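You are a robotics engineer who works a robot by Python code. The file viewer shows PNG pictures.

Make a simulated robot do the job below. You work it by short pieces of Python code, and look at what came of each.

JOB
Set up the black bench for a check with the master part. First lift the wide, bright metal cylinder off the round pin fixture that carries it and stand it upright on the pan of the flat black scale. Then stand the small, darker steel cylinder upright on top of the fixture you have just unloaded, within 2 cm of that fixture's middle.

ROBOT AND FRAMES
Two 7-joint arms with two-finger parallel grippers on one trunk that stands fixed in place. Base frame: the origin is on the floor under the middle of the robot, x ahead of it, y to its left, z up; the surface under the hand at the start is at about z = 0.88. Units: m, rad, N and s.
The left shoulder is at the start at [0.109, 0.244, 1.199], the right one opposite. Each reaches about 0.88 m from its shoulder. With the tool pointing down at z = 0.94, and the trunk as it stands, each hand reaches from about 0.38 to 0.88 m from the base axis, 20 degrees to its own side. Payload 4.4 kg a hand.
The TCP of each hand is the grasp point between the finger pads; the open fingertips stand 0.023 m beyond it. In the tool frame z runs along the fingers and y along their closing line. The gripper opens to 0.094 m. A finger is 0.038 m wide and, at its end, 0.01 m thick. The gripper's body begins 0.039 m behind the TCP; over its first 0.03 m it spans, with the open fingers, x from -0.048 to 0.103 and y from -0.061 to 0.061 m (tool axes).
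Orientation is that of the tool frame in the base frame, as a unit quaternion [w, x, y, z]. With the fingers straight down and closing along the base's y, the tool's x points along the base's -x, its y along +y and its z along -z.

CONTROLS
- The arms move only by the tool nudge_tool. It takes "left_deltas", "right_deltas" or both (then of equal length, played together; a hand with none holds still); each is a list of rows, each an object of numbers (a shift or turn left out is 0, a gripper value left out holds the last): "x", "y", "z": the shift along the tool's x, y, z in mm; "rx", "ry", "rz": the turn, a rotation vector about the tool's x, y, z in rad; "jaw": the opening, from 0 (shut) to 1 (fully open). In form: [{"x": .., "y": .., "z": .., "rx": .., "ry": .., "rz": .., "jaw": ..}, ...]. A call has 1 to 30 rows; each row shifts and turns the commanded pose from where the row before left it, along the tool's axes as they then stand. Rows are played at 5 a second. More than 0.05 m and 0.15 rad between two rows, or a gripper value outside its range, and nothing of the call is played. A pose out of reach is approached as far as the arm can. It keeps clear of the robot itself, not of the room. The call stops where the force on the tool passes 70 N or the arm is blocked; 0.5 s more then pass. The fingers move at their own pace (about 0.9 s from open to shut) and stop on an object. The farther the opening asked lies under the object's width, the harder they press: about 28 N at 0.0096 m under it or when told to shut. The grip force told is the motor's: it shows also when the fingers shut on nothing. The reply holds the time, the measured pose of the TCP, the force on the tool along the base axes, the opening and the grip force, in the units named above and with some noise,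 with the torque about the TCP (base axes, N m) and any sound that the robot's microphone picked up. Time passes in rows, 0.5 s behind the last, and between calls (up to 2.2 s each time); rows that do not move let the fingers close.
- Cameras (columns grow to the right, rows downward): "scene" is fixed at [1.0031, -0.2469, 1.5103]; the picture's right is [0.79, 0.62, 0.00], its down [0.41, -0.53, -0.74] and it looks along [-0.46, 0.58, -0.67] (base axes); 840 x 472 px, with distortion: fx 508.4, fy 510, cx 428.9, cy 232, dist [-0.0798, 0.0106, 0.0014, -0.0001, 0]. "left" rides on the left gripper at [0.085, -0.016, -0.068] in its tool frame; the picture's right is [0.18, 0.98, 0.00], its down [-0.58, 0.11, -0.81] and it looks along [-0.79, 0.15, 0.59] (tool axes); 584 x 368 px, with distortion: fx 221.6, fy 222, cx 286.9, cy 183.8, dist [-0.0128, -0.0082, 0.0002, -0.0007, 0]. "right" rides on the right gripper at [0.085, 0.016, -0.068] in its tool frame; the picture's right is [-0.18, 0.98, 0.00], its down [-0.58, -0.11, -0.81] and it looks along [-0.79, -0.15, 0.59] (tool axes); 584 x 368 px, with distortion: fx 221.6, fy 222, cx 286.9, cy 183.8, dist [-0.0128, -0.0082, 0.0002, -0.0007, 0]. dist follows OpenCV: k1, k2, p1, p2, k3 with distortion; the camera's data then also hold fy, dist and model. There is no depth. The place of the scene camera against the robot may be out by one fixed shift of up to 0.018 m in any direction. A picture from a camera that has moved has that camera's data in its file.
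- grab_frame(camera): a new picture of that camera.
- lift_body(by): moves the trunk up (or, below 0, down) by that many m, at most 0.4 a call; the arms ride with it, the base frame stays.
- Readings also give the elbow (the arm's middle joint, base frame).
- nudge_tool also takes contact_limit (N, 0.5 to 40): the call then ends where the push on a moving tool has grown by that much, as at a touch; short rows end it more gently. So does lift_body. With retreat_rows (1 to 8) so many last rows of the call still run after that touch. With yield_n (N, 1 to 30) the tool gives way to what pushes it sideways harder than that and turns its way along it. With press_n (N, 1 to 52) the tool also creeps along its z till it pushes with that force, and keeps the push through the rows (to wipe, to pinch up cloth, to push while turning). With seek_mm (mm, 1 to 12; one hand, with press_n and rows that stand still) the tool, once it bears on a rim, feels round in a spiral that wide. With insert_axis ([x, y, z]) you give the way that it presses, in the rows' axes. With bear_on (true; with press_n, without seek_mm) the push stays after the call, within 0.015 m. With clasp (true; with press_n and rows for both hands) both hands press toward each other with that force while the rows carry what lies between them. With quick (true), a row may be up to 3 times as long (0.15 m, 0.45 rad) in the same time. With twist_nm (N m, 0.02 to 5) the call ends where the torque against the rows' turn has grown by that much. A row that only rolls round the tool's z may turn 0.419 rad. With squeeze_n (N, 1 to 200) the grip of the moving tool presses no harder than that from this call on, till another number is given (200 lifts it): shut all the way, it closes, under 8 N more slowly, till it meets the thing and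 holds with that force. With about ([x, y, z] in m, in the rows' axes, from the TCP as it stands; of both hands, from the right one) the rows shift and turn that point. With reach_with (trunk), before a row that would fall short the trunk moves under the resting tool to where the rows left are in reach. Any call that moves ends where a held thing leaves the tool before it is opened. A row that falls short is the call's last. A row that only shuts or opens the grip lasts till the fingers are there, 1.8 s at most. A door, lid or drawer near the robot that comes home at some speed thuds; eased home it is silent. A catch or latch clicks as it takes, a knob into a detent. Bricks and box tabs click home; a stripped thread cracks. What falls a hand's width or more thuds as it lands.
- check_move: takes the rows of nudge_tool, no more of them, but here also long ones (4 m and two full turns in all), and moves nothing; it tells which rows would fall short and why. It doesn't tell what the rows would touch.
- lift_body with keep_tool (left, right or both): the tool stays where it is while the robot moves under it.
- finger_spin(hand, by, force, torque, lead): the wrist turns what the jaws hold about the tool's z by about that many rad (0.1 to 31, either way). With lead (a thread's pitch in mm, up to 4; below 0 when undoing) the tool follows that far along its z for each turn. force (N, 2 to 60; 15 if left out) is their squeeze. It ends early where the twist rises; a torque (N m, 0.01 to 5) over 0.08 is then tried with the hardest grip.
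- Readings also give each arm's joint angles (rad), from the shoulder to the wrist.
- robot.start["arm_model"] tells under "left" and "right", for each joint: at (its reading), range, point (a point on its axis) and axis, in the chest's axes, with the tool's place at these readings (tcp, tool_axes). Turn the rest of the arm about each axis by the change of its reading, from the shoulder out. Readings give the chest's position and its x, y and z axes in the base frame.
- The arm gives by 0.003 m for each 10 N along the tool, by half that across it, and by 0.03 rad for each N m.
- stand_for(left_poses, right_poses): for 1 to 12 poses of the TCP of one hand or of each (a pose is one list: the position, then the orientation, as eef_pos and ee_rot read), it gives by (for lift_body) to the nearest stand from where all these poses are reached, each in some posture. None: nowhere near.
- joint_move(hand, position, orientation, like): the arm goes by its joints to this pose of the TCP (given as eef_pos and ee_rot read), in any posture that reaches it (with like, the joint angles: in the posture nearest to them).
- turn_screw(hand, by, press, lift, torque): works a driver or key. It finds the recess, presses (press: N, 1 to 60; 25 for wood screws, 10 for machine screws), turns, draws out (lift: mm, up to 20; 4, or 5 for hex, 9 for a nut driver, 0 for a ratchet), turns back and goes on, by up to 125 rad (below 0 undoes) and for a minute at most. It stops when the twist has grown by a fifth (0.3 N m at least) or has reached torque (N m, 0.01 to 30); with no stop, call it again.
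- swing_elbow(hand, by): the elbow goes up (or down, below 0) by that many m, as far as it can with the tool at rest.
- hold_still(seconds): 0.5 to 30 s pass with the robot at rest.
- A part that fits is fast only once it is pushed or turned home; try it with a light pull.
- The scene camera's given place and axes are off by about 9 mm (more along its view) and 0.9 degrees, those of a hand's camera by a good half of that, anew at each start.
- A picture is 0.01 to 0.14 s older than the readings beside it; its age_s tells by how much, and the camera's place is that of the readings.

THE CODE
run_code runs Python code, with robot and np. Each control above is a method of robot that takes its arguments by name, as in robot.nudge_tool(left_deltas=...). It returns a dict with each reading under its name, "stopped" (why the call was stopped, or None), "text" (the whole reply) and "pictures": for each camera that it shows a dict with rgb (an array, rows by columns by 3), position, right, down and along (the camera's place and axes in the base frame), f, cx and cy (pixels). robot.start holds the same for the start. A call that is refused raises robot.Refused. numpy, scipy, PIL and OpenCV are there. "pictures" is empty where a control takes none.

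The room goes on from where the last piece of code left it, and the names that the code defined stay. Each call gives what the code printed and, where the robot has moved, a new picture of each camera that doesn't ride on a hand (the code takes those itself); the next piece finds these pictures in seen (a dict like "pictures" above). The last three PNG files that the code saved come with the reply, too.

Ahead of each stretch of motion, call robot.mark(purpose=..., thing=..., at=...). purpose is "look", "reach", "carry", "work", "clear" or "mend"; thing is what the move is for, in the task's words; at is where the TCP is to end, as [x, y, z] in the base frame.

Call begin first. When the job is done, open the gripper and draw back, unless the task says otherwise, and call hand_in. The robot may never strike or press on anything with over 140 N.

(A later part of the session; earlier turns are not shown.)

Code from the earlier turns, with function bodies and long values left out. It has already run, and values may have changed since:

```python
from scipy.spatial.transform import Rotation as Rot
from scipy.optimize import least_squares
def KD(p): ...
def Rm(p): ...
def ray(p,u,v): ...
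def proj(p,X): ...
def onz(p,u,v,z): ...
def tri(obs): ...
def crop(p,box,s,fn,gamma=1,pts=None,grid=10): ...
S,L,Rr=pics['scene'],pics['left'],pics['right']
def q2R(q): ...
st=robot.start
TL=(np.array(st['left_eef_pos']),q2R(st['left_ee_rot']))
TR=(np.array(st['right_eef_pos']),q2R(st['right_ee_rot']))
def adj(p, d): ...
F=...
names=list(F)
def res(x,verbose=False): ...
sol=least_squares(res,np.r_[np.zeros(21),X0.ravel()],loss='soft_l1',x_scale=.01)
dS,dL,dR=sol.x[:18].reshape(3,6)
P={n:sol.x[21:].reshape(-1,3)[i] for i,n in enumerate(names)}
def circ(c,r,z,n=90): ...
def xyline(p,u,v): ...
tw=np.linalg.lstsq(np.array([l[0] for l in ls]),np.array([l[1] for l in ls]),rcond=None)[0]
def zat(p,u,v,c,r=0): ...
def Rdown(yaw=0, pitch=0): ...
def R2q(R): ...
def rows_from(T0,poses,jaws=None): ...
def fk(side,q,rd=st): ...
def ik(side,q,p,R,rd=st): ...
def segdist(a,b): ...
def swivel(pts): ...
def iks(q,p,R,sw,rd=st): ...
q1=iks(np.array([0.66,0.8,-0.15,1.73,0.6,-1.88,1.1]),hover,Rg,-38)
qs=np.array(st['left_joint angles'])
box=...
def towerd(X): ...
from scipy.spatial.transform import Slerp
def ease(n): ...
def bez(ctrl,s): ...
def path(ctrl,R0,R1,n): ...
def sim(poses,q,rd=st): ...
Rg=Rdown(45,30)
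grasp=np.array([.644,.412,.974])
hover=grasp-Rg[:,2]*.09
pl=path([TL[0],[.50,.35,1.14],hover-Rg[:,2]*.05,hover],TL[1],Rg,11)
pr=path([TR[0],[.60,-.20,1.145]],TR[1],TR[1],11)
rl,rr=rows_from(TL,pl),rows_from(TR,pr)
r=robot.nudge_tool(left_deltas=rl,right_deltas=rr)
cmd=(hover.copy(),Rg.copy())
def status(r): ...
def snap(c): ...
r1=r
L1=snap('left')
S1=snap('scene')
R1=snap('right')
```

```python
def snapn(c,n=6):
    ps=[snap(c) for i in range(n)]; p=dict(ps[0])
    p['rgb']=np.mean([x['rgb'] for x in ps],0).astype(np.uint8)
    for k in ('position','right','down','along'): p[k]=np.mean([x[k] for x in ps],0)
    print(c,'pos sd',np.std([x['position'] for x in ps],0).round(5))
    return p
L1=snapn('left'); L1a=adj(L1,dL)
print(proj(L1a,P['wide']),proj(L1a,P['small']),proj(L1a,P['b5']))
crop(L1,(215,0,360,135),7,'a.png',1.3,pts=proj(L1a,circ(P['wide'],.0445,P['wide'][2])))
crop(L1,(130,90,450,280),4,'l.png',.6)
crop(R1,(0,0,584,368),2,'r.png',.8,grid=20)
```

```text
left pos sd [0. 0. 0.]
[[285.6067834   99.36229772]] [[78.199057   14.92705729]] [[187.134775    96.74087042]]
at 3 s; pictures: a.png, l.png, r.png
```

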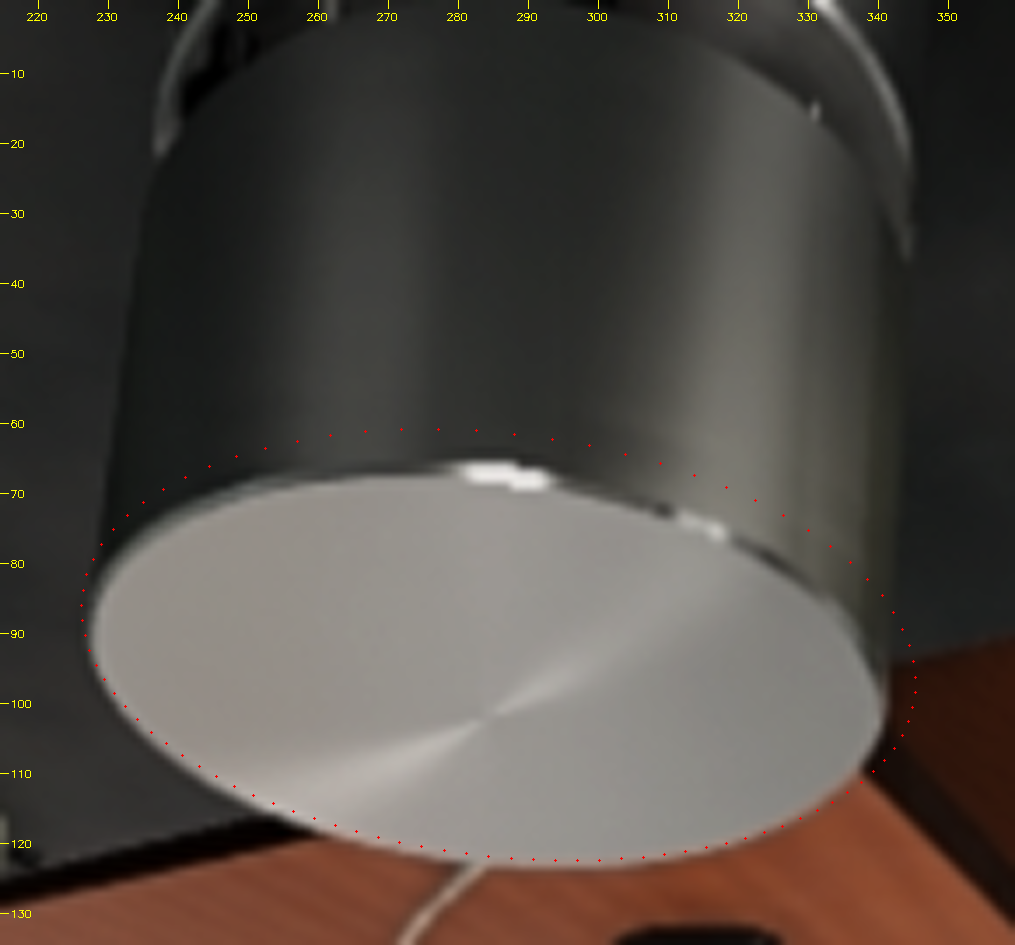

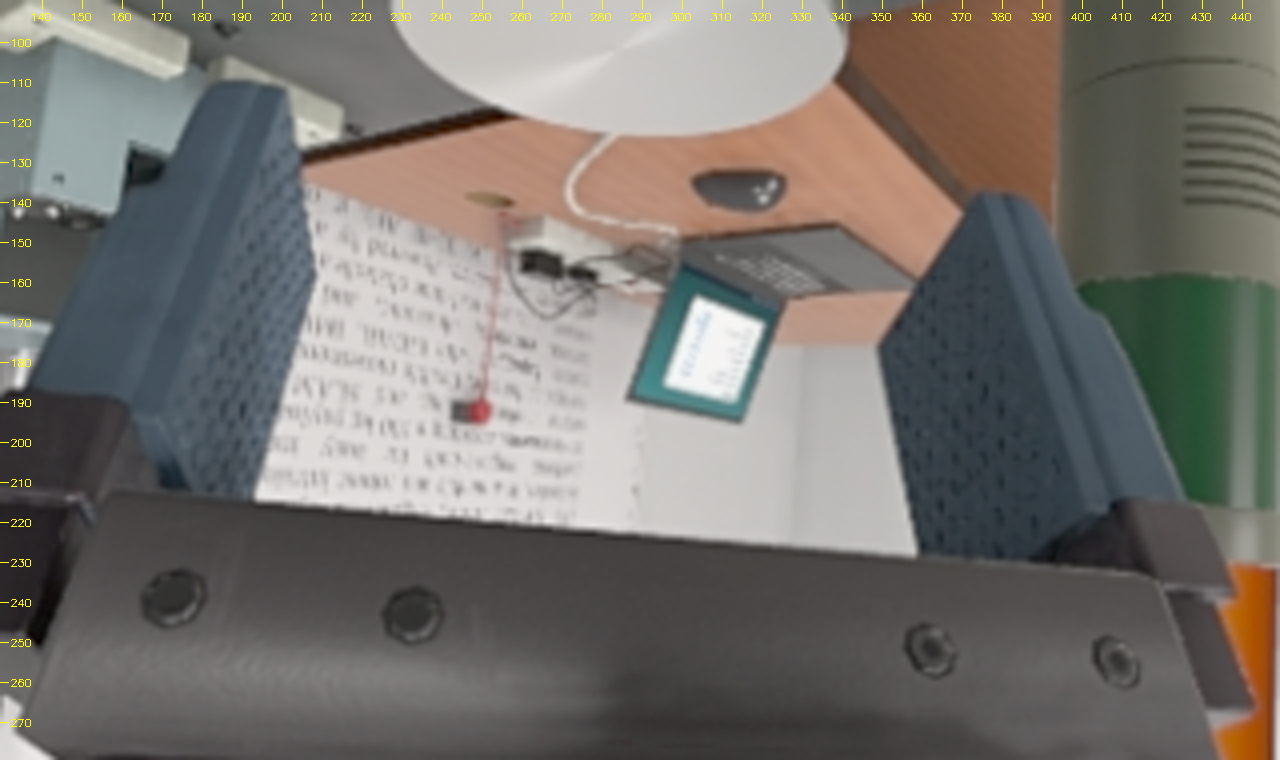

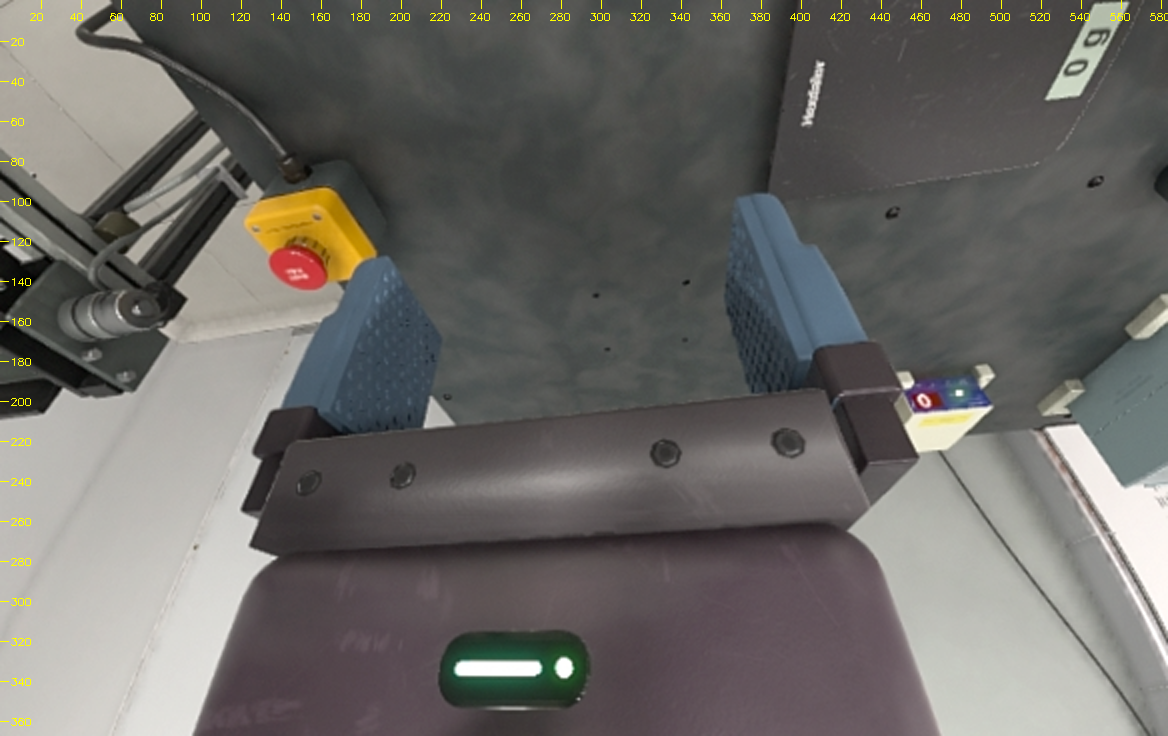

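```python
def T_of(r,side='left'): return (np.array(r[side+'_eef_pos']),q2R(r[side+'_ee_rot']))
# tool pose that belongs to a hand picture
RcL=Rm(L)@TL[1]; pcL=TL[1].T@(L['position']-TL[0])
TL1=T_of(r1); print(pcL.round(4),(TL1[1].T@(L1['position']-TL1[0])).round(4))
views={'S':(S,0),'L':(L,1),'R':(Rr,2),'L1':(L1,1),'R1':(R1,2)}
F['wide']['L1']=(284.3,101.8); F['b5']['L1']=(186,96.3)
F['b2']['R1']=(446,106); F['b1']['R1']=(547.3,90.3); F['d3']['R1']=(522.2,49.7)
known=[('L',TL,0,(375.3,137)),('L',TL,1,(349,176.5)),('L',TL,2,(201.3,110.8)),('L',TL,3,(208.7,157)),('R',TR,0,(368,98.5)),('R',TR,2,(193,128)),('R',TR,3,(220,168.5)),
 ('S',TR,1,(336.5,233.3)),('S',TR,0,(313,219)),('S',TL,0,(447,36.5)),('S',TL,1,(463,41.5))]
rim={'S':[(485.3,162),(537.2,165),(513,179.2),(510,148.8)],'L':[(226.5,152),(281.3,156),(256,174),(252,135.5)],
 'L1':[(227,90),(341.2,100),(295,123.5),(285,65.6),(258,118),(337.8,109.3),(236,108),(317,74.5),(320,120.2)]}
scr={'L':(TL,[(173,239),(232.7,243.2),(362.2,251.8),(408.7,254.8)]),'R':(TR,[(154.2,240.7),(201,237),(332.2,226.2),(394,221.2)])}
def res(x,verbose=False):
    C={c:adj(p,x[6*i:6*i+6]) for c,(p,i) in views.items()}
    g=x[18:21]; tp=np.array([[sx*(.019+g[0]),sy*(.047+g[1]),.023+g[2]] for sy in(1,-1) for sx in (1,-1)])
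    rad=x[21]; sx,sz,sy1,sy2=x[22:26]
    X=x[26:].reshape(-1,3); r=list(g/np.array([.002,.001,.005]))
    for n,Pn in zip(names,X):
        es=[]
        for c,uv in F[n].items():
            e=proj(C[c],Pn)[0]-uv; r+=list(e/.4); es.append((c,e.round(1).tolist()))
        if verbose: print(n,Pn.round(4),es)
    for c,T,i,uv in known:
        e=proj(C[c],T[1]@tp[i]+T[0])[0]-uv; r+=list(e/1.)
        if verbose: print('tip',c,e.round(1))
    for c,(T,uv) in scr.items():
        e=proj(C[c],np.array([[sx,y,sz] for y in(-sy2,-sy1,sy1,sy2)])@T[1].T+T[0])-uv; r+=list(e.ravel()/.6)
        if verbose: print('scr',c,e.round(1).tolist())
    for c,l in rim.items():
        e=np.array([np.linalg.norm(onz(C[c],u,v,X[0,2])-X[0])-rad for u,v in l]); r+=list(e/.0007)
        if verbose: print('rim',c,(e*1000).round(1))
    r+=list(x[0:3]/np.array([.01,.01,.015]))+list(x[3:6]/.012)+list(x[6:9]/.004)+list(x[9:12]/.006)+list(x[12:15]/.004)+list(x[15:18]/.006)
    for g in (['b1','b2','b3','b4','b5'],['d1','d2','d3','d4'],['sc1','sc2','sc3']):
        z=np.array([X[names.index(n),2] for n in g]); r+=list((z-z.mean())/.0005)
    return np.array(r)
x0=np.r_[sol.x[:21],.0445,.017,-.035,.02,.038,np.array([P[n] for n in names]).ravel()]
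sol2=least_squares(res,x0,loss='soft_l1',x_scale=.01)
res(sol2.x,True); print(sol2.x[:18].reshape(3,6).round(4),sol2.x[18:26].round(4))
dS,dL,dR=sol2.x[:18].reshape(3,6); P={n:sol2.x[26:].reshape(-1,3)[i] for i,n in enumerate(names)}
Sa,La,L1a=adj(S,dS),adj(L,dL),adj(L1,dL)
print('wide top in tool',TL1[1].T@(P['wide']-TL1[0]))
ls=[xyline(Sa,518,6.5),xyline(Sa,505.5,140),xyline(La,334,88),xyline(La,347,143),xyline(L1a,422.5,160)]
print('tower',np.linalg.lstsq(np.array([l[0] for l in ls]),np.array([l[1] for l in ls]),rcond=None)[0])
```

```text
[ 0.0845 -0.0147 -0.0702] [ 0.0865 -0.0153 -0.071 ]
wide [0.6453 0.4119 0.9837] [('S', [0.2, 0.2]), ('L', [0.1, 0.2]), ('L1', [-0.4, -0.1])]
fx2 [0.6448 0.2574 0.9242] [('S', [0.0, -0.0]), ('L', [-0.0, -0.0])]
sc1 [0.6205 0.2338 0.9336] [('S', [-0.1, 0.1]), ('L', [0.1, 0.0])]
sc2 [0.6337 0.2192 0.9334] [('S', [-0.2, -0.1]), ('L', [0.1, 0.2])]
sc3 [0.6705 0.2334 0.9335] [('S', [0.0, -0.0]), ('L', [0.0, 0.0]), ('R', [-0.0, -0.0])]
small [0.7892 0.3051 0.9234] [('S', [0.1, -0.1]), ('R', [-0.1, -0.1])]
d1 [0.639  0.1429 0.8965] [('S', [0.1, -0.1]), ('L', [-0.2, 0.0])]
d2 [0.7001 0.143  0.8967] [('S', [0.1, -0.1]), ('L', [0.0, -0.2]), ('R', [-0.1, 0.0])]
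d3 [0.7001 0.1185 0.8967] [('S', [0.1, -0.1]), ('L', [0.1, -0.3]), ('R', [-0.0, -0.2]), ('R1', [-0.1, 0.3])]
d4 [0.6395 0.1186 0.8965] [('S', [-0.3, -0.0]), ('L', [0.1, 0.2])]
T [0.615  0.13   0.8985] [('S', [0.0, -0.0]), ('L', [-0.0, -0.0])]
b1 [0.7914 0.2233 0.8783] [('S', [-0.1, 0.1]), ('R', [-0.0, -0.0]), ('R1', [0.1, 0.2])]
b2 [0.7953 0.0556 0.8785] [('S', [-0.0, 0.2]), ('R', [0.1, -0.2]), ('L', [0.0, 0.1]), ('R1', [0.0, -0.0])]
b3 [0.5102 0.2825 0.8784] [('S', [0.1, 0.1]), ('L', [-0.0, -0.1])]
b4 [0.5113 0.0628 0.8784] [('S', [0.6, 0.1]), ('L', [-0.2, -0.1])]
b5 [0.9352 0.4788 0.8782] [('S', [-0.2, 0.2]), ('R', [0.1, 0.1]), ('L1', [-0.0, 0.4])]
corner [0.489  0.5984 0.877 ] [('S', [-0.2, 0.1]), ('L', [0.1, 0.1])]
tip L [-0.5 -0.1]
tip L [ 0.4 -0.9]
tip L [-0.2  0.3]
tip L [-0.3  1.8]
tip R [-0.  -0.2]
tip R [ 0.  -0.6]
tip R [ 0.4 -0.2]
tip S [-0.6 -0.4]
tip S [0.1 0. ]
tip S [-0.5 -0.4]
tip S [ 0.1 -0.4]
scr L [[-0.0, -0.1], [0.1, -0.1], [-0.1, 0.0], [0.1, -0.0]]
scr R [[-0.1, 0.4], [0.1, 0.3], [0.2, -0.0], [-0.2, -0.3]]
rim S [ 0.1 -0.1  0.3 -0.1]
rim L [-0.3  0.1  1.   0.9]
rim L1 [-1.  -0.6 -0.4  0.3  0.3 -0.6  1.7 -0.4 -0.2]
[[-0.0039 -0.0047  0.0288 -0.0205 -0.0121  0.0031]
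 [-0.0003 -0.0041 -0.0097 -0.0029 -0.0058  0.0014]
 [ 0.0032  0.0029 -0.0102 -0.0014 -0.0041  0.0045]] [-0.0007  0.0009  0.0009  0.0443  0.0256 -0.0468  0.0217  0.0395]
wide top in tool [-0.00417288 -0.00213561  0.08061393]
tower [0.56171194 0.53189972]
at 3 s; pictures: none, as the robot has not moved
```

```python
def in_tool(pic,X):
    return RcL.T@(Rm(pic)@(np.array(X)-pic['position']))+pcL
print(in_tool(L1,P['wide']),in_tool(L1,P['wide']-[0,0,.007]))
print('rot diff',Rot.from_matrix((Rm(L1).T@RcL).T@TL1[1]).as_rotvec(),Rot.from_matrix(Rg.T@TL1[1]).as_rotvec(), 'pos vs cmd',TL1[0]-cmd[0])
d=in_tool(L1,P['wide']-[0,0,.007]); g2=cmd[0]+Rg@d; print(g2)
sim([(g2,Rg)],r1['left_joint angles'],r1)
fo=np.array([[.019,-.057,.023],[-.019,-.057,.023],[.019,-.047,.023],[-.019,-.047,.023],[0,0,0],[.085,-.016,-.068]])
crop(S1,(390,80,550,230),6,'a.png',.7,pts=proj(Sa,np.vstack([fo@TL1[1].T+TL1[0],circ(P['wide'],.0443,P['wide'][2]),circ(P['wide'],.0443,P['wide'][2]-.044)])))
```

```text
[-0.0064771  -0.00144415  0.08125012] [-0.00295148 -0.00146711  0.08729704]
rot diff [ 1.71807195e-05 -1.62401371e-03 -6.51996640e-04] [-0.00480682 -0.00594415 -0.00241492] pos vs cmd [ 0.00051981  0.00161981 -0.00074229]
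[0.64588916 0.41181436 0.97781657]
[0.646 0.412 0.978] sw -10 fore 0.091 hand 0.054 zmin 0.948 q6 -1.57
at 3 s; pictures: a.png
```

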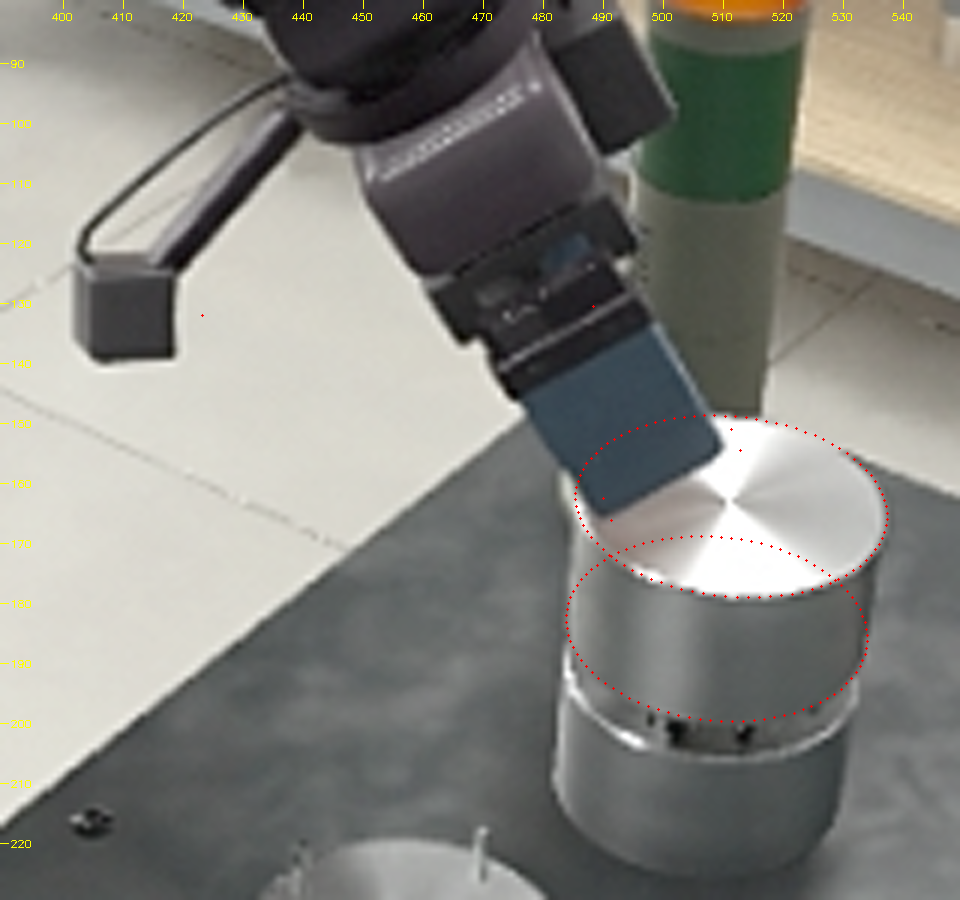

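```python
grasp=np.array([.6459,.4118,.977])
pl=path([cmd[0],grasp-Rg[:,2]*.065,grasp-Rg[:,2]*.03,grasp],Rg,Rg,8)
robot.mark(purpose="reach",thing="wide, bright metal cylinder",at=grasp.tolist())
r=robot.nudge_tool(left_deltas=rows_from(cmd,pl),contact_limit=6); print(r['text']); status(r)
if not r['stopped']: cmd=(grasp.copy(),Rg.copy())
r2=r; L2=snapn('left',3); S2=snapn('scene',3)
print(in_tool(L2,P['wide']))
crop(L2,(0,0,584,368),2,'l.png',.8,grid=20,pts=proj(adj(L2,dL),circ(P['wide'],.0443,P['wide'][2])))
crop(S2,(380,0,630,250),4,'a.png',.8,grid=20)
```

```text
time: 6.7
left_eef_pos: [0.6476, 0.4129, 0.978]
left_ee_rot: [0.24, -0.369, 0.892, 0.102]
left_force: [0.2, -0.5, 0.3]
left_moment: [0.02, 0.04, -0.04]
left_finger_gap: 0.0938
left_grasp_force: 0.1
left_joint angles: [0.846, 1.197, -0.649, 1.819, 0.798, -1.576, 1.471]
left_elbow: [0.306, 0.5541, 1.1075]
right_eef_pos: [0.6015, -0.2019, 1.145]
right_ee_rot: [0.0, 0.0, 1.0, -0.001]
right_force: [-0.5, 0.2, 0.1]
right_moment: [0.01, 0.01, -0.01]
right_finger_gap: 0.0938
right_grasp_force: 0.0
right_joint angles: [1.539, 1.127, -1.009, 1.836, -1.456, 1.742, -2.08]
right_elbow: [0.4095, -0.4836, 1.2427]
left joints allow a turn about the tool's z of: [4.712, -2.793]
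trunk travel left (down, up): [-0.211, 0.178]
chest position: [0.0792, 0.0003, 1.2018]
chest axes: [[0.9818, 0.0, -0.19], [0.0, 1.0, -0.0001], [0.19, 0.0001, 0.9818]]
sw -11 fore (np.float64(0.091), np.float64(0.43))
left pos sd [0. 0. 0.]
scene pos sd [0. 0. 0.]
[-0.00238452  0.00117201 -0.00575879]
at 7 s; pictures: scene, l.png, a.png
```

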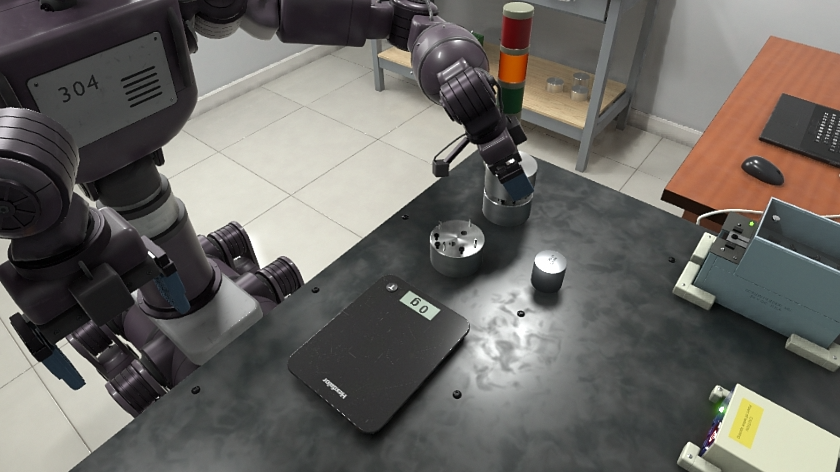

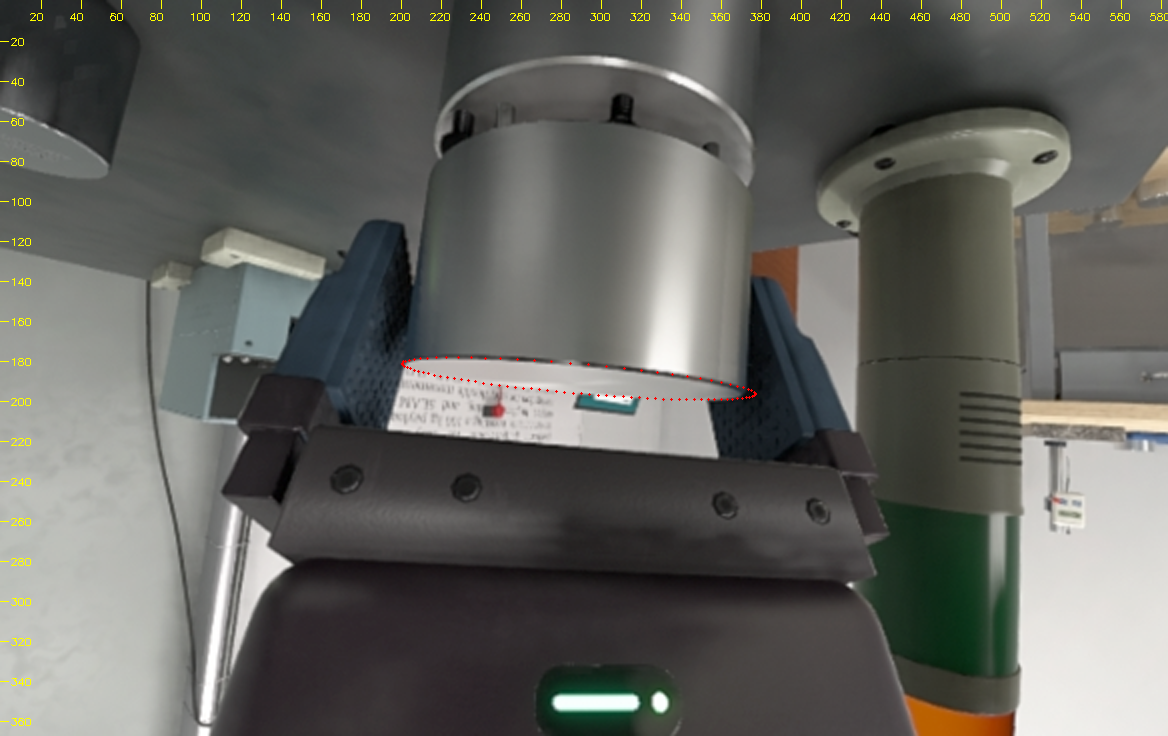

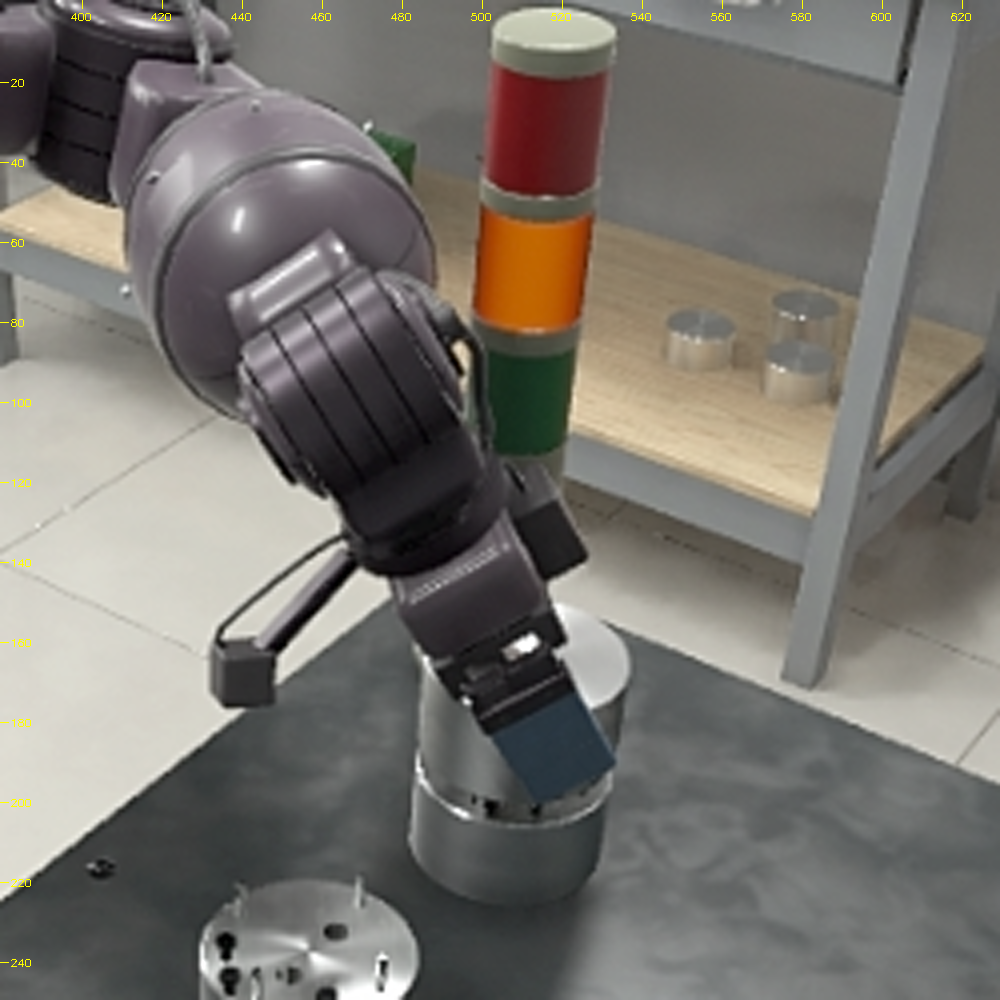

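```python
r=robot.nudge_tool(left_deltas=[dict(jaw=0)]); print({k:r[k] for k in ('stopped','left_eef_pos','left_force','left_moment','left_finger_gap','left_grasp_force')})
zs=P['d1'][2]
cs=np.array([onz(Sa,u,v,zs) for u,v in [(388,270),(474,322),(370,438),(284,363)]]); print(cs.round(3),cs.mean(0))
```

```text
{'stopped': None, 'left_eef_pos': [0.6475, 0.4131, 0.9779], 'left_force': [-1.6, 2.3, -0.6], 'left_moment': [0.1, 0.09, 0.01], 'left_finger_gap': 0.088, 'left_grasp_force': 28.5}
[[ 0.586  0.154  0.896]
 [ 0.752  0.155  0.896]
 [ 0.753 -0.065  0.896]
 [ 0.589 -0.062  0.896]] [0.67019918 0.04539755 0.89648233]
at 8 s; pictures: scene
```

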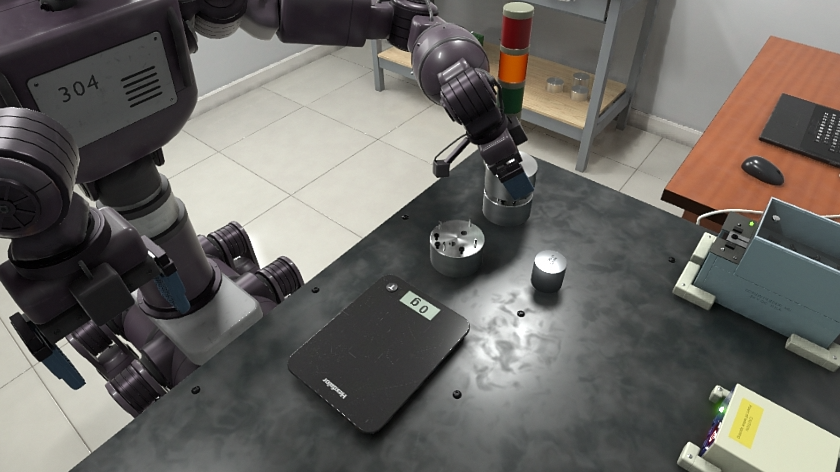

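```python
def brief(r): print({k:r[k] for k in ('stopped','time','left_eef_pos','left_ee_rot','left_force','left_moment','left_finger_gap','left_grasp_force')}); print([l for l in r['text'].split('\n') if 'sound' in l or 'heard' in l or 'short' in l])
zplace=grasp[2]-(P['wide'][2]-.0445)+zs
place=np.array([.670,.034,zplace]); Rp=Rdown(35,30); print(place)
up=grasp+[0,0,.035]
p1=path([grasp,up],Rg,Rg,4)
pre=place+[0,0,.014]
p2=path([up,up+[.005,-.06,.03],[.665,.10,1.04],[.670,.034,1.02],pre],Rg,Rp,14)
print([(p.round(3).tolist()) for p,_ in p2])
ck=robot.check_move(left_deltas=rows_from(cmd,p1+p2+[(place,Rp)]))['text']; print(ck)
mx=max(np.linalg.norm([q['x'],q['y'],q['z']]) for q in rows_from((up,Rg),p2)); print(mx)
if 'every row' in ck and mx<50:
    robot.mark(purpose="carry",thing="wide, bright metal cylinder",at=place.tolist())
    r=robot.nudge_tool(left_deltas=rows_from(cmd,p1)); brief(r); cmd=(up,Rg)
    r3=r; L3=snapn('left',2); S3=snapn('scene',2)
    crop(L3,(0,0,584,368),2,'l.png',.8,grid=20)
    if not r['stopped'] and r['left_finger_gap']>.085 and -13<r['left_force'][2]<-2:
        r=robot.nudge_tool(left_deltas=rows_from(cmd,p2)); brief(r); cmd=(pre,Rp)
        r4=r; L4=snapn('left',2); S4=snapn('scene',6)
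        crop(L4,(0,0,584,368),2,'r.png',.8,grid=20)
        crop(S4,(470,155,555,235),10,'a.png',1)
```

```text
[0.67       0.034      0.93425303]
[[0.646, 0.408, 1.014], [0.647, 0.395, 1.018], [0.649, 0.37, 1.024], [0.651, 0.33, 1.029], [0.655, 0.278, 1.032], [0.658, 0.219, 1.032], [0.662, 0.162, 1.028], [0.665, 0.113, 1.02], [0.667, 0.076, 1.009], [0.669, 0.053, 0.994], [0.67, 0.04, 0.978], [0.67, 0.035, 0.963], [0.67, 0.034, 0.952], [0.67, 0.034, 0.948]]
every row is in reach
58.73606684302083
at 8 s; pictures: scene
```

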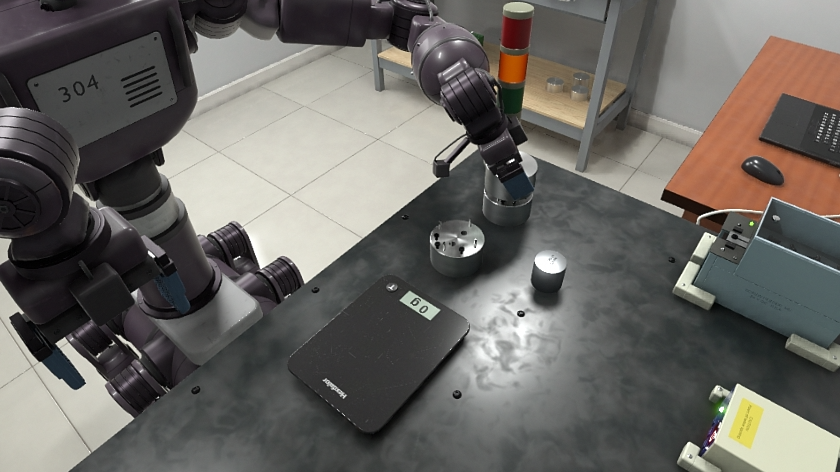

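```python
p2=path([up,up+[.005,-.06,.02],[.665,.10,1.03],[.670,.034,1.01],pre],Rg,Rp,18)
mx=max(np.linalg.norm([q['x'],q['y'],q['z']]) for q in rows_from((up,Rg),p2)); print(mx)
assert mx<50
robot.mark(purpose="carry",thing="wide, bright metal cylinder",at=place.tolist())
r=robot.nudge_tool(left_deltas=rows_from(cmd,p1)); brief(r); cmd=(up,Rg)
r3=r; L3=snapn('left',1); S3=snapn('scene',1)
crop(L3,(0,0,584,368),2,'l.png',.8,grid=20)
if not r['stopped'] and r['left_finger_gap']>.085 and -13<r['left_force'][2]<-2:
    r=robot.nudge_tool(left_deltas=rows_from(cmd,p2)); brief(r); cmd=(pre,Rp)
    r4=r; L4=snapn('left',2); S4=snapn('scene',4)
    crop(L4,(0,0,584,368),2,'r.png',.8,grid=20)
    crop(S4,(470,155,555,235),10,'a.png',1)
```

```text
46.175332882049354
{'stopped': None, 'time': 9.1, 'left_eef_pos': [0.6452, 0.4129, 1.0122], 'left_ee_rot': [0.238, -0.37, 0.892, 0.1], 'left_force': [0.1, 0.4, -6.7], 'left_moment': [0.0, -0.02, 0.01], 'left_finger_gap': 0.088, 'left_grasp_force': 28.3}
[]
left pos sd [0. 0. 0.]
scene pos sd [0. 0. 0.]
{'stopped': None, 'time': 13.2, 'left_eef_pos': [0.6706, 0.0345, 0.9483], 'left_ee_rot': [0.245, -0.29, 0.922, 0.075], 'left_force': [0.0, -0.6, -7.1], 'left_moment': [0.02, 0.01, 0.0], 'left_finger_gap': 0.088, 'left_grasp_force': 28.5}
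[]
left pos sd [0. 0. 0.]
scene pos sd [0. 0. 0.]
at 13 s; pictures: scene, l.png, r.png, a.png
```

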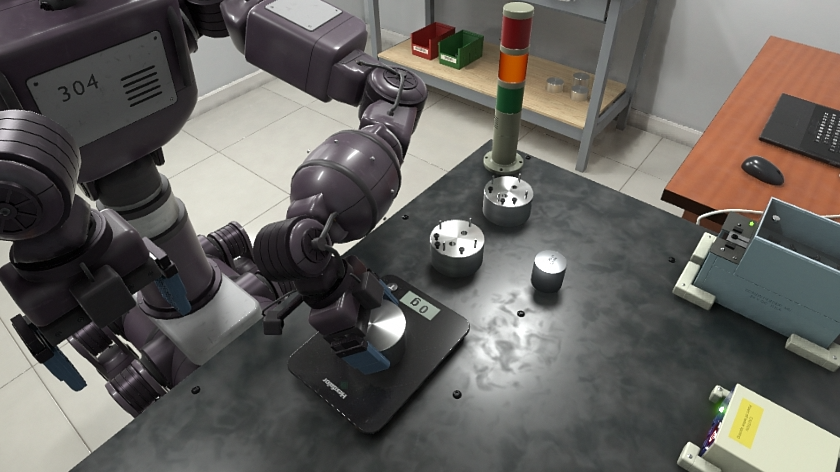

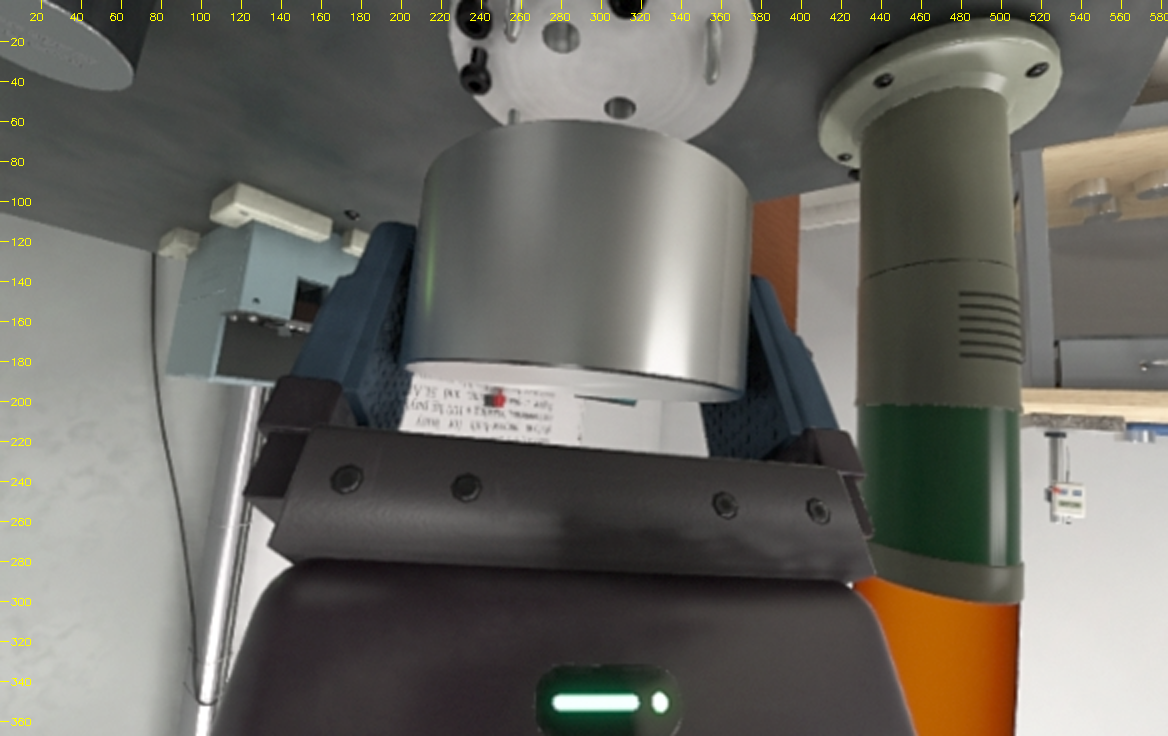

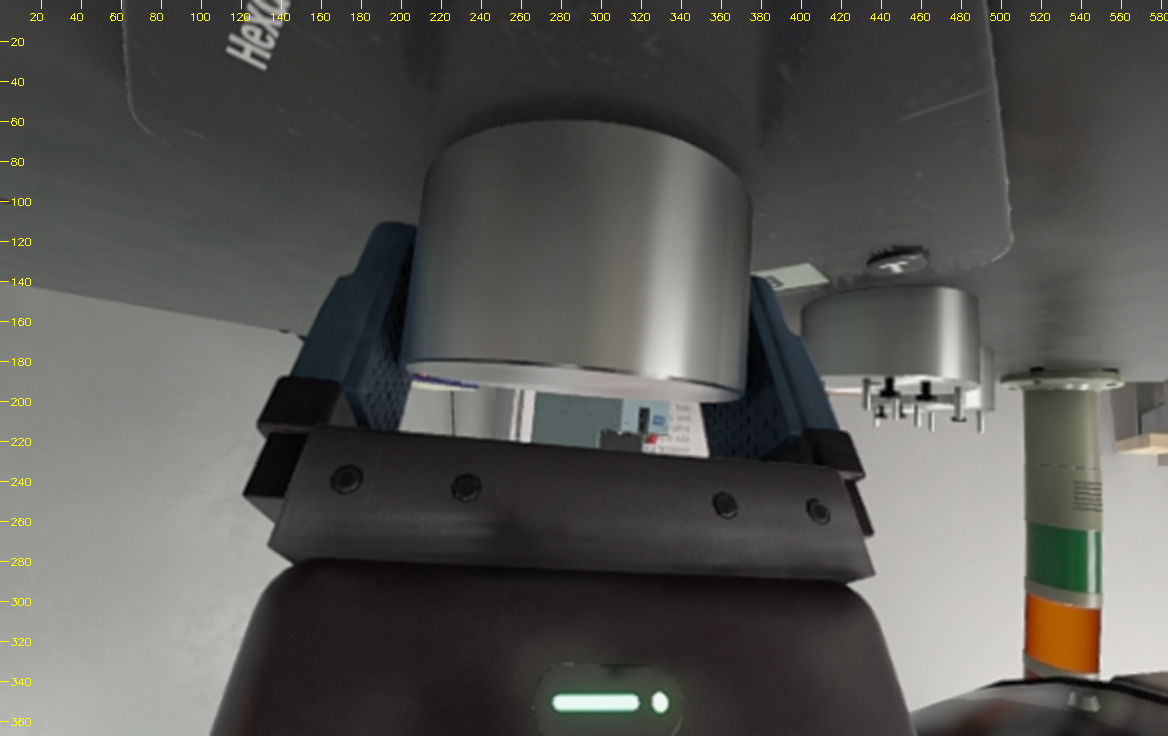

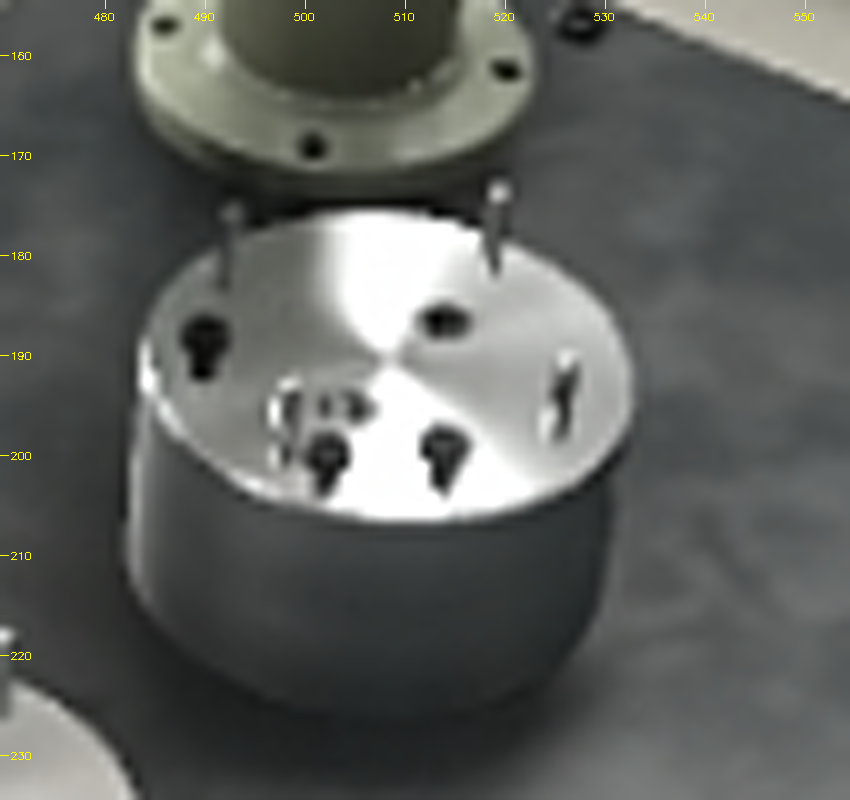

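```python
dz=np.cumsum([.004,.004,.002,.002,.0015,.0015,.0015,.0015,.0015,.0015,.0015])
r=robot.nudge_tool(left_deltas=rows_from(cmd,[(pre-[0,0,z],Rp) for z in dz]),contact_limit=5); print(r['text'])
r5=r; L5=snapn('left',1); S5=snapn('scene',1)
crop(L5,(0,0,584,368),2,'l.png',.8,grid=20); crop(S5,(250,230,490,440),4,'a.png',.7,grid=20)
```

```text
time: 15.0
left_eef_pos: [0.6692, 0.034, 0.9362]
left_ee_rot: [0.246, -0.289, 0.922, 0.079]
left_force: [-1.2, 0.9, -5.6]
left_moment: [0.12, 0.01, -0.02]
left_finger_gap: 0.088
left_grasp_force: 27.9
left_joint angles: [1.326, 0.503, -1.147, 1.546, 0.717, -1.731, 1.822]
left_elbow: [0.4686, 0.3074, 1.0836]
right_eef_pos: [0.602, -0.1992, 1.1452]
right_ee_rot: [0.0, 0.0, 1.0, -0.001]
right_force: [0.1, -0.4, -0.3]
right_moment: [-0.03, -0.02, 0.01]
right_finger_gap: 0.0938
right_grasp_force: 0.0
right_joint angles: [1.536, 1.124, -1.011, 1.833, -1.457, 1.738, -2.082]
right_elbow: [0.4096, -0.483, 1.2425]
left joints allow a turn about the tool's z of: [5.061, -1.92]
trunk travel left (down, up): [-0.212, 0.177]
chest position: [0.0786, -0.0016, 1.2033]
chest axes: [[0.9823, 0.0, -0.1872], [0.0, 1.0, -0.0001], [0.1872, 0.0001, 0.9823]]
stopped in row 6 (left hand): the force on the tool changed by as much as was asked; the commanded pose now lies on the row's line, as far along as the tool got
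left pos sd [0. 0. 0.]
scene pos sd [0. 0. 0.]
at 15 s; pictures: scene, l.png, a.png
```

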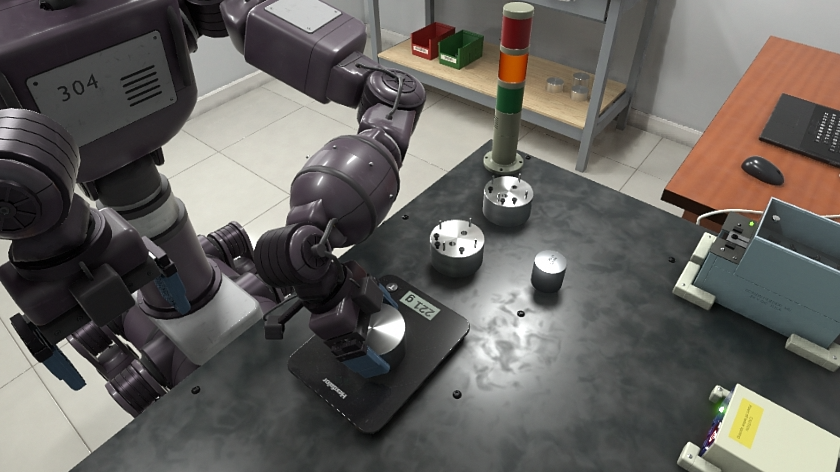

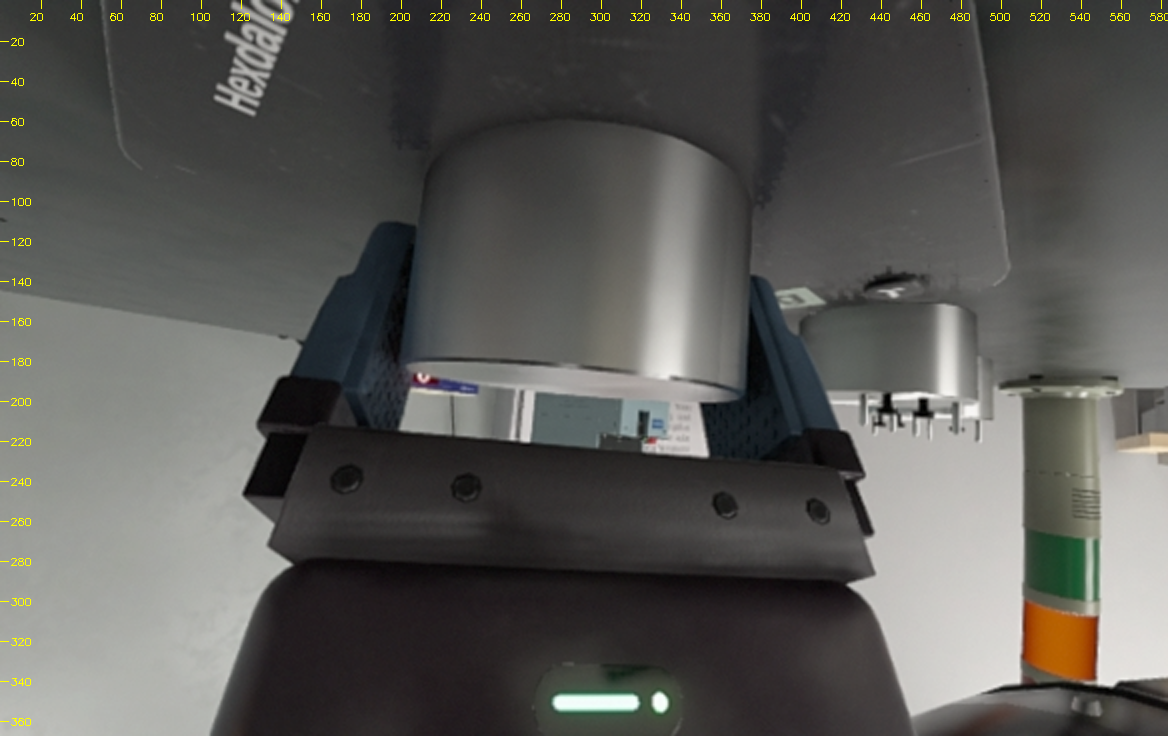

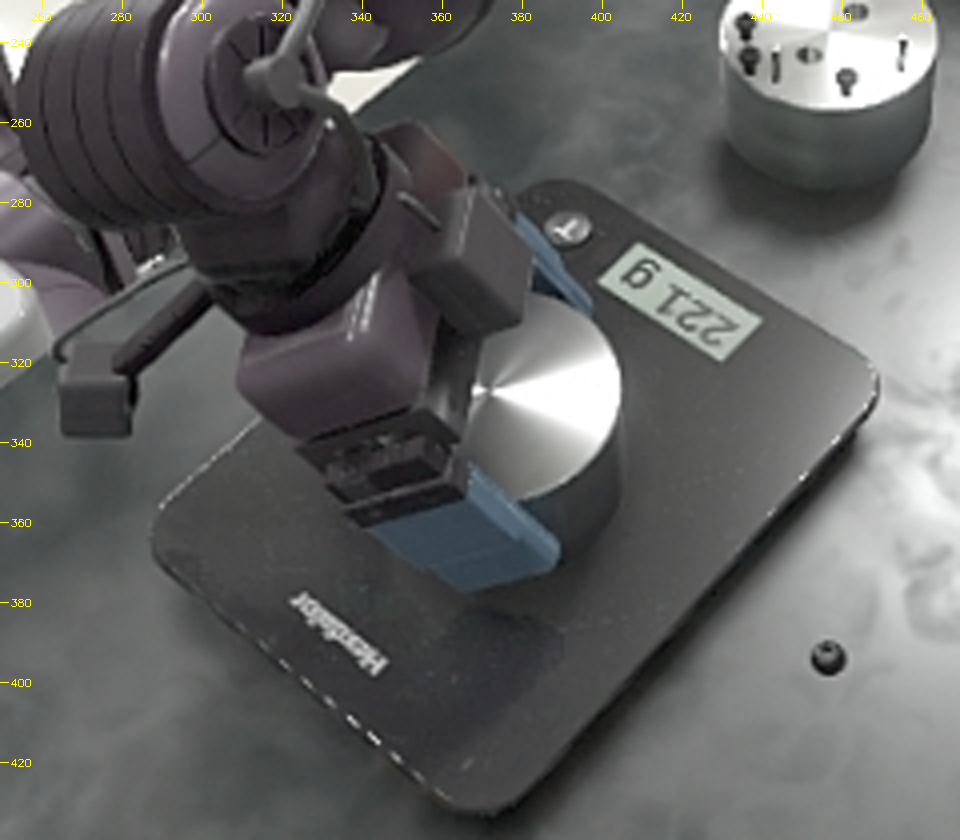

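```python
cmd=(np.array([.670,.034,.9361]),Rp)
Rs=Rdown(55,30)
gs=P['small']+[0,0,.006]; hs=gs-Rs[:,2]*.06
a0=cmd[0]-[0,0,.0007]
top=a0+np.array([0,0,.055])
pa=[(a0,Rp),(a0,Rp)]+path([a0,top],Rp,Rp,5)
ja=[None,1]+[None]*5
pb=path([top,top+[.01,.04,.03],hs-Rs[:,2]*.05,hs],Rp,Rs,11)
jb=[None]*3+list(np.linspace(1,.82,5))+[None]*3
print(max(np.linalg.norm([q['x'],q['y'],q['z']]) for q in rows_from((top,Rp),pb)))
ck=robot.check_move(left_deltas=rows_from(cmd,pa+pb+[(gs,Rs)]))['text']; print(ck)
assert 'every row' in ck
robot.mark(purpose="clear",thing="wide, bright metal cylinder",at=top.tolist())
r=robot.nudge_tool(left_deltas=rows_from(cmd,pa,ja)); brief(r); cmd=(top,Rp)
if not r['stopped'] and abs(r['left_force'][2])<2:
    robot.mark(purpose="reach",thing="small, darker steel cylinder",at=gs.tolist())
    r=robot.nudge_tool(left_deltas=rows_from(cmd,pb,jb)); brief(r); cmd=(hs,Rs); status(r)
r6=r; L6=snapn('left',3); S6=snapn('scene',3)
crop(L6,(0,0,584,368),2,'l.png',.8,grid=20,pts=proj(adj(L6,dL),circ(P['small'],.025,P['small'][2],40))); crop(S6,(330,160,600,400),4,'a.png',.7,grid=20)
```

```text
47.559556144028285
every row is in reach
{'stopped': None, 'time': 17.1, 'left_eef_pos': [0.6705, 0.0338, 0.9926], 'left_ee_rot': [0.246, -0.289, 0.922, 0.079], 'left_force': [0.2, -0.2, -0.6], 'left_moment': [0.02, 0.0, 0.02], 'left_finger_gap': 0.094, 'left_grasp_force': 0.2}
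[]
{'stopped': None, 'time': 19.8, 'left_eef_pos': [0.7715, 0.2817, 0.9811], 'left_ee_rot': [0.23, -0.445, 0.857, 0.12], 'left_force': [0.1, 0.0, -0.7], 'left_moment': [-0.01, -0.02, -0.02], 'left_finger_gap': 0.077, 'left_grasp_force': 0.0}
[]
sw -12 fore (np.float64(0.139), np.float64(0.0))
left pos sd [0. 0. 0.]
scene pos sd [0. 0. 0.]
at 20 s; pictures: scene, l.png, a.png
```

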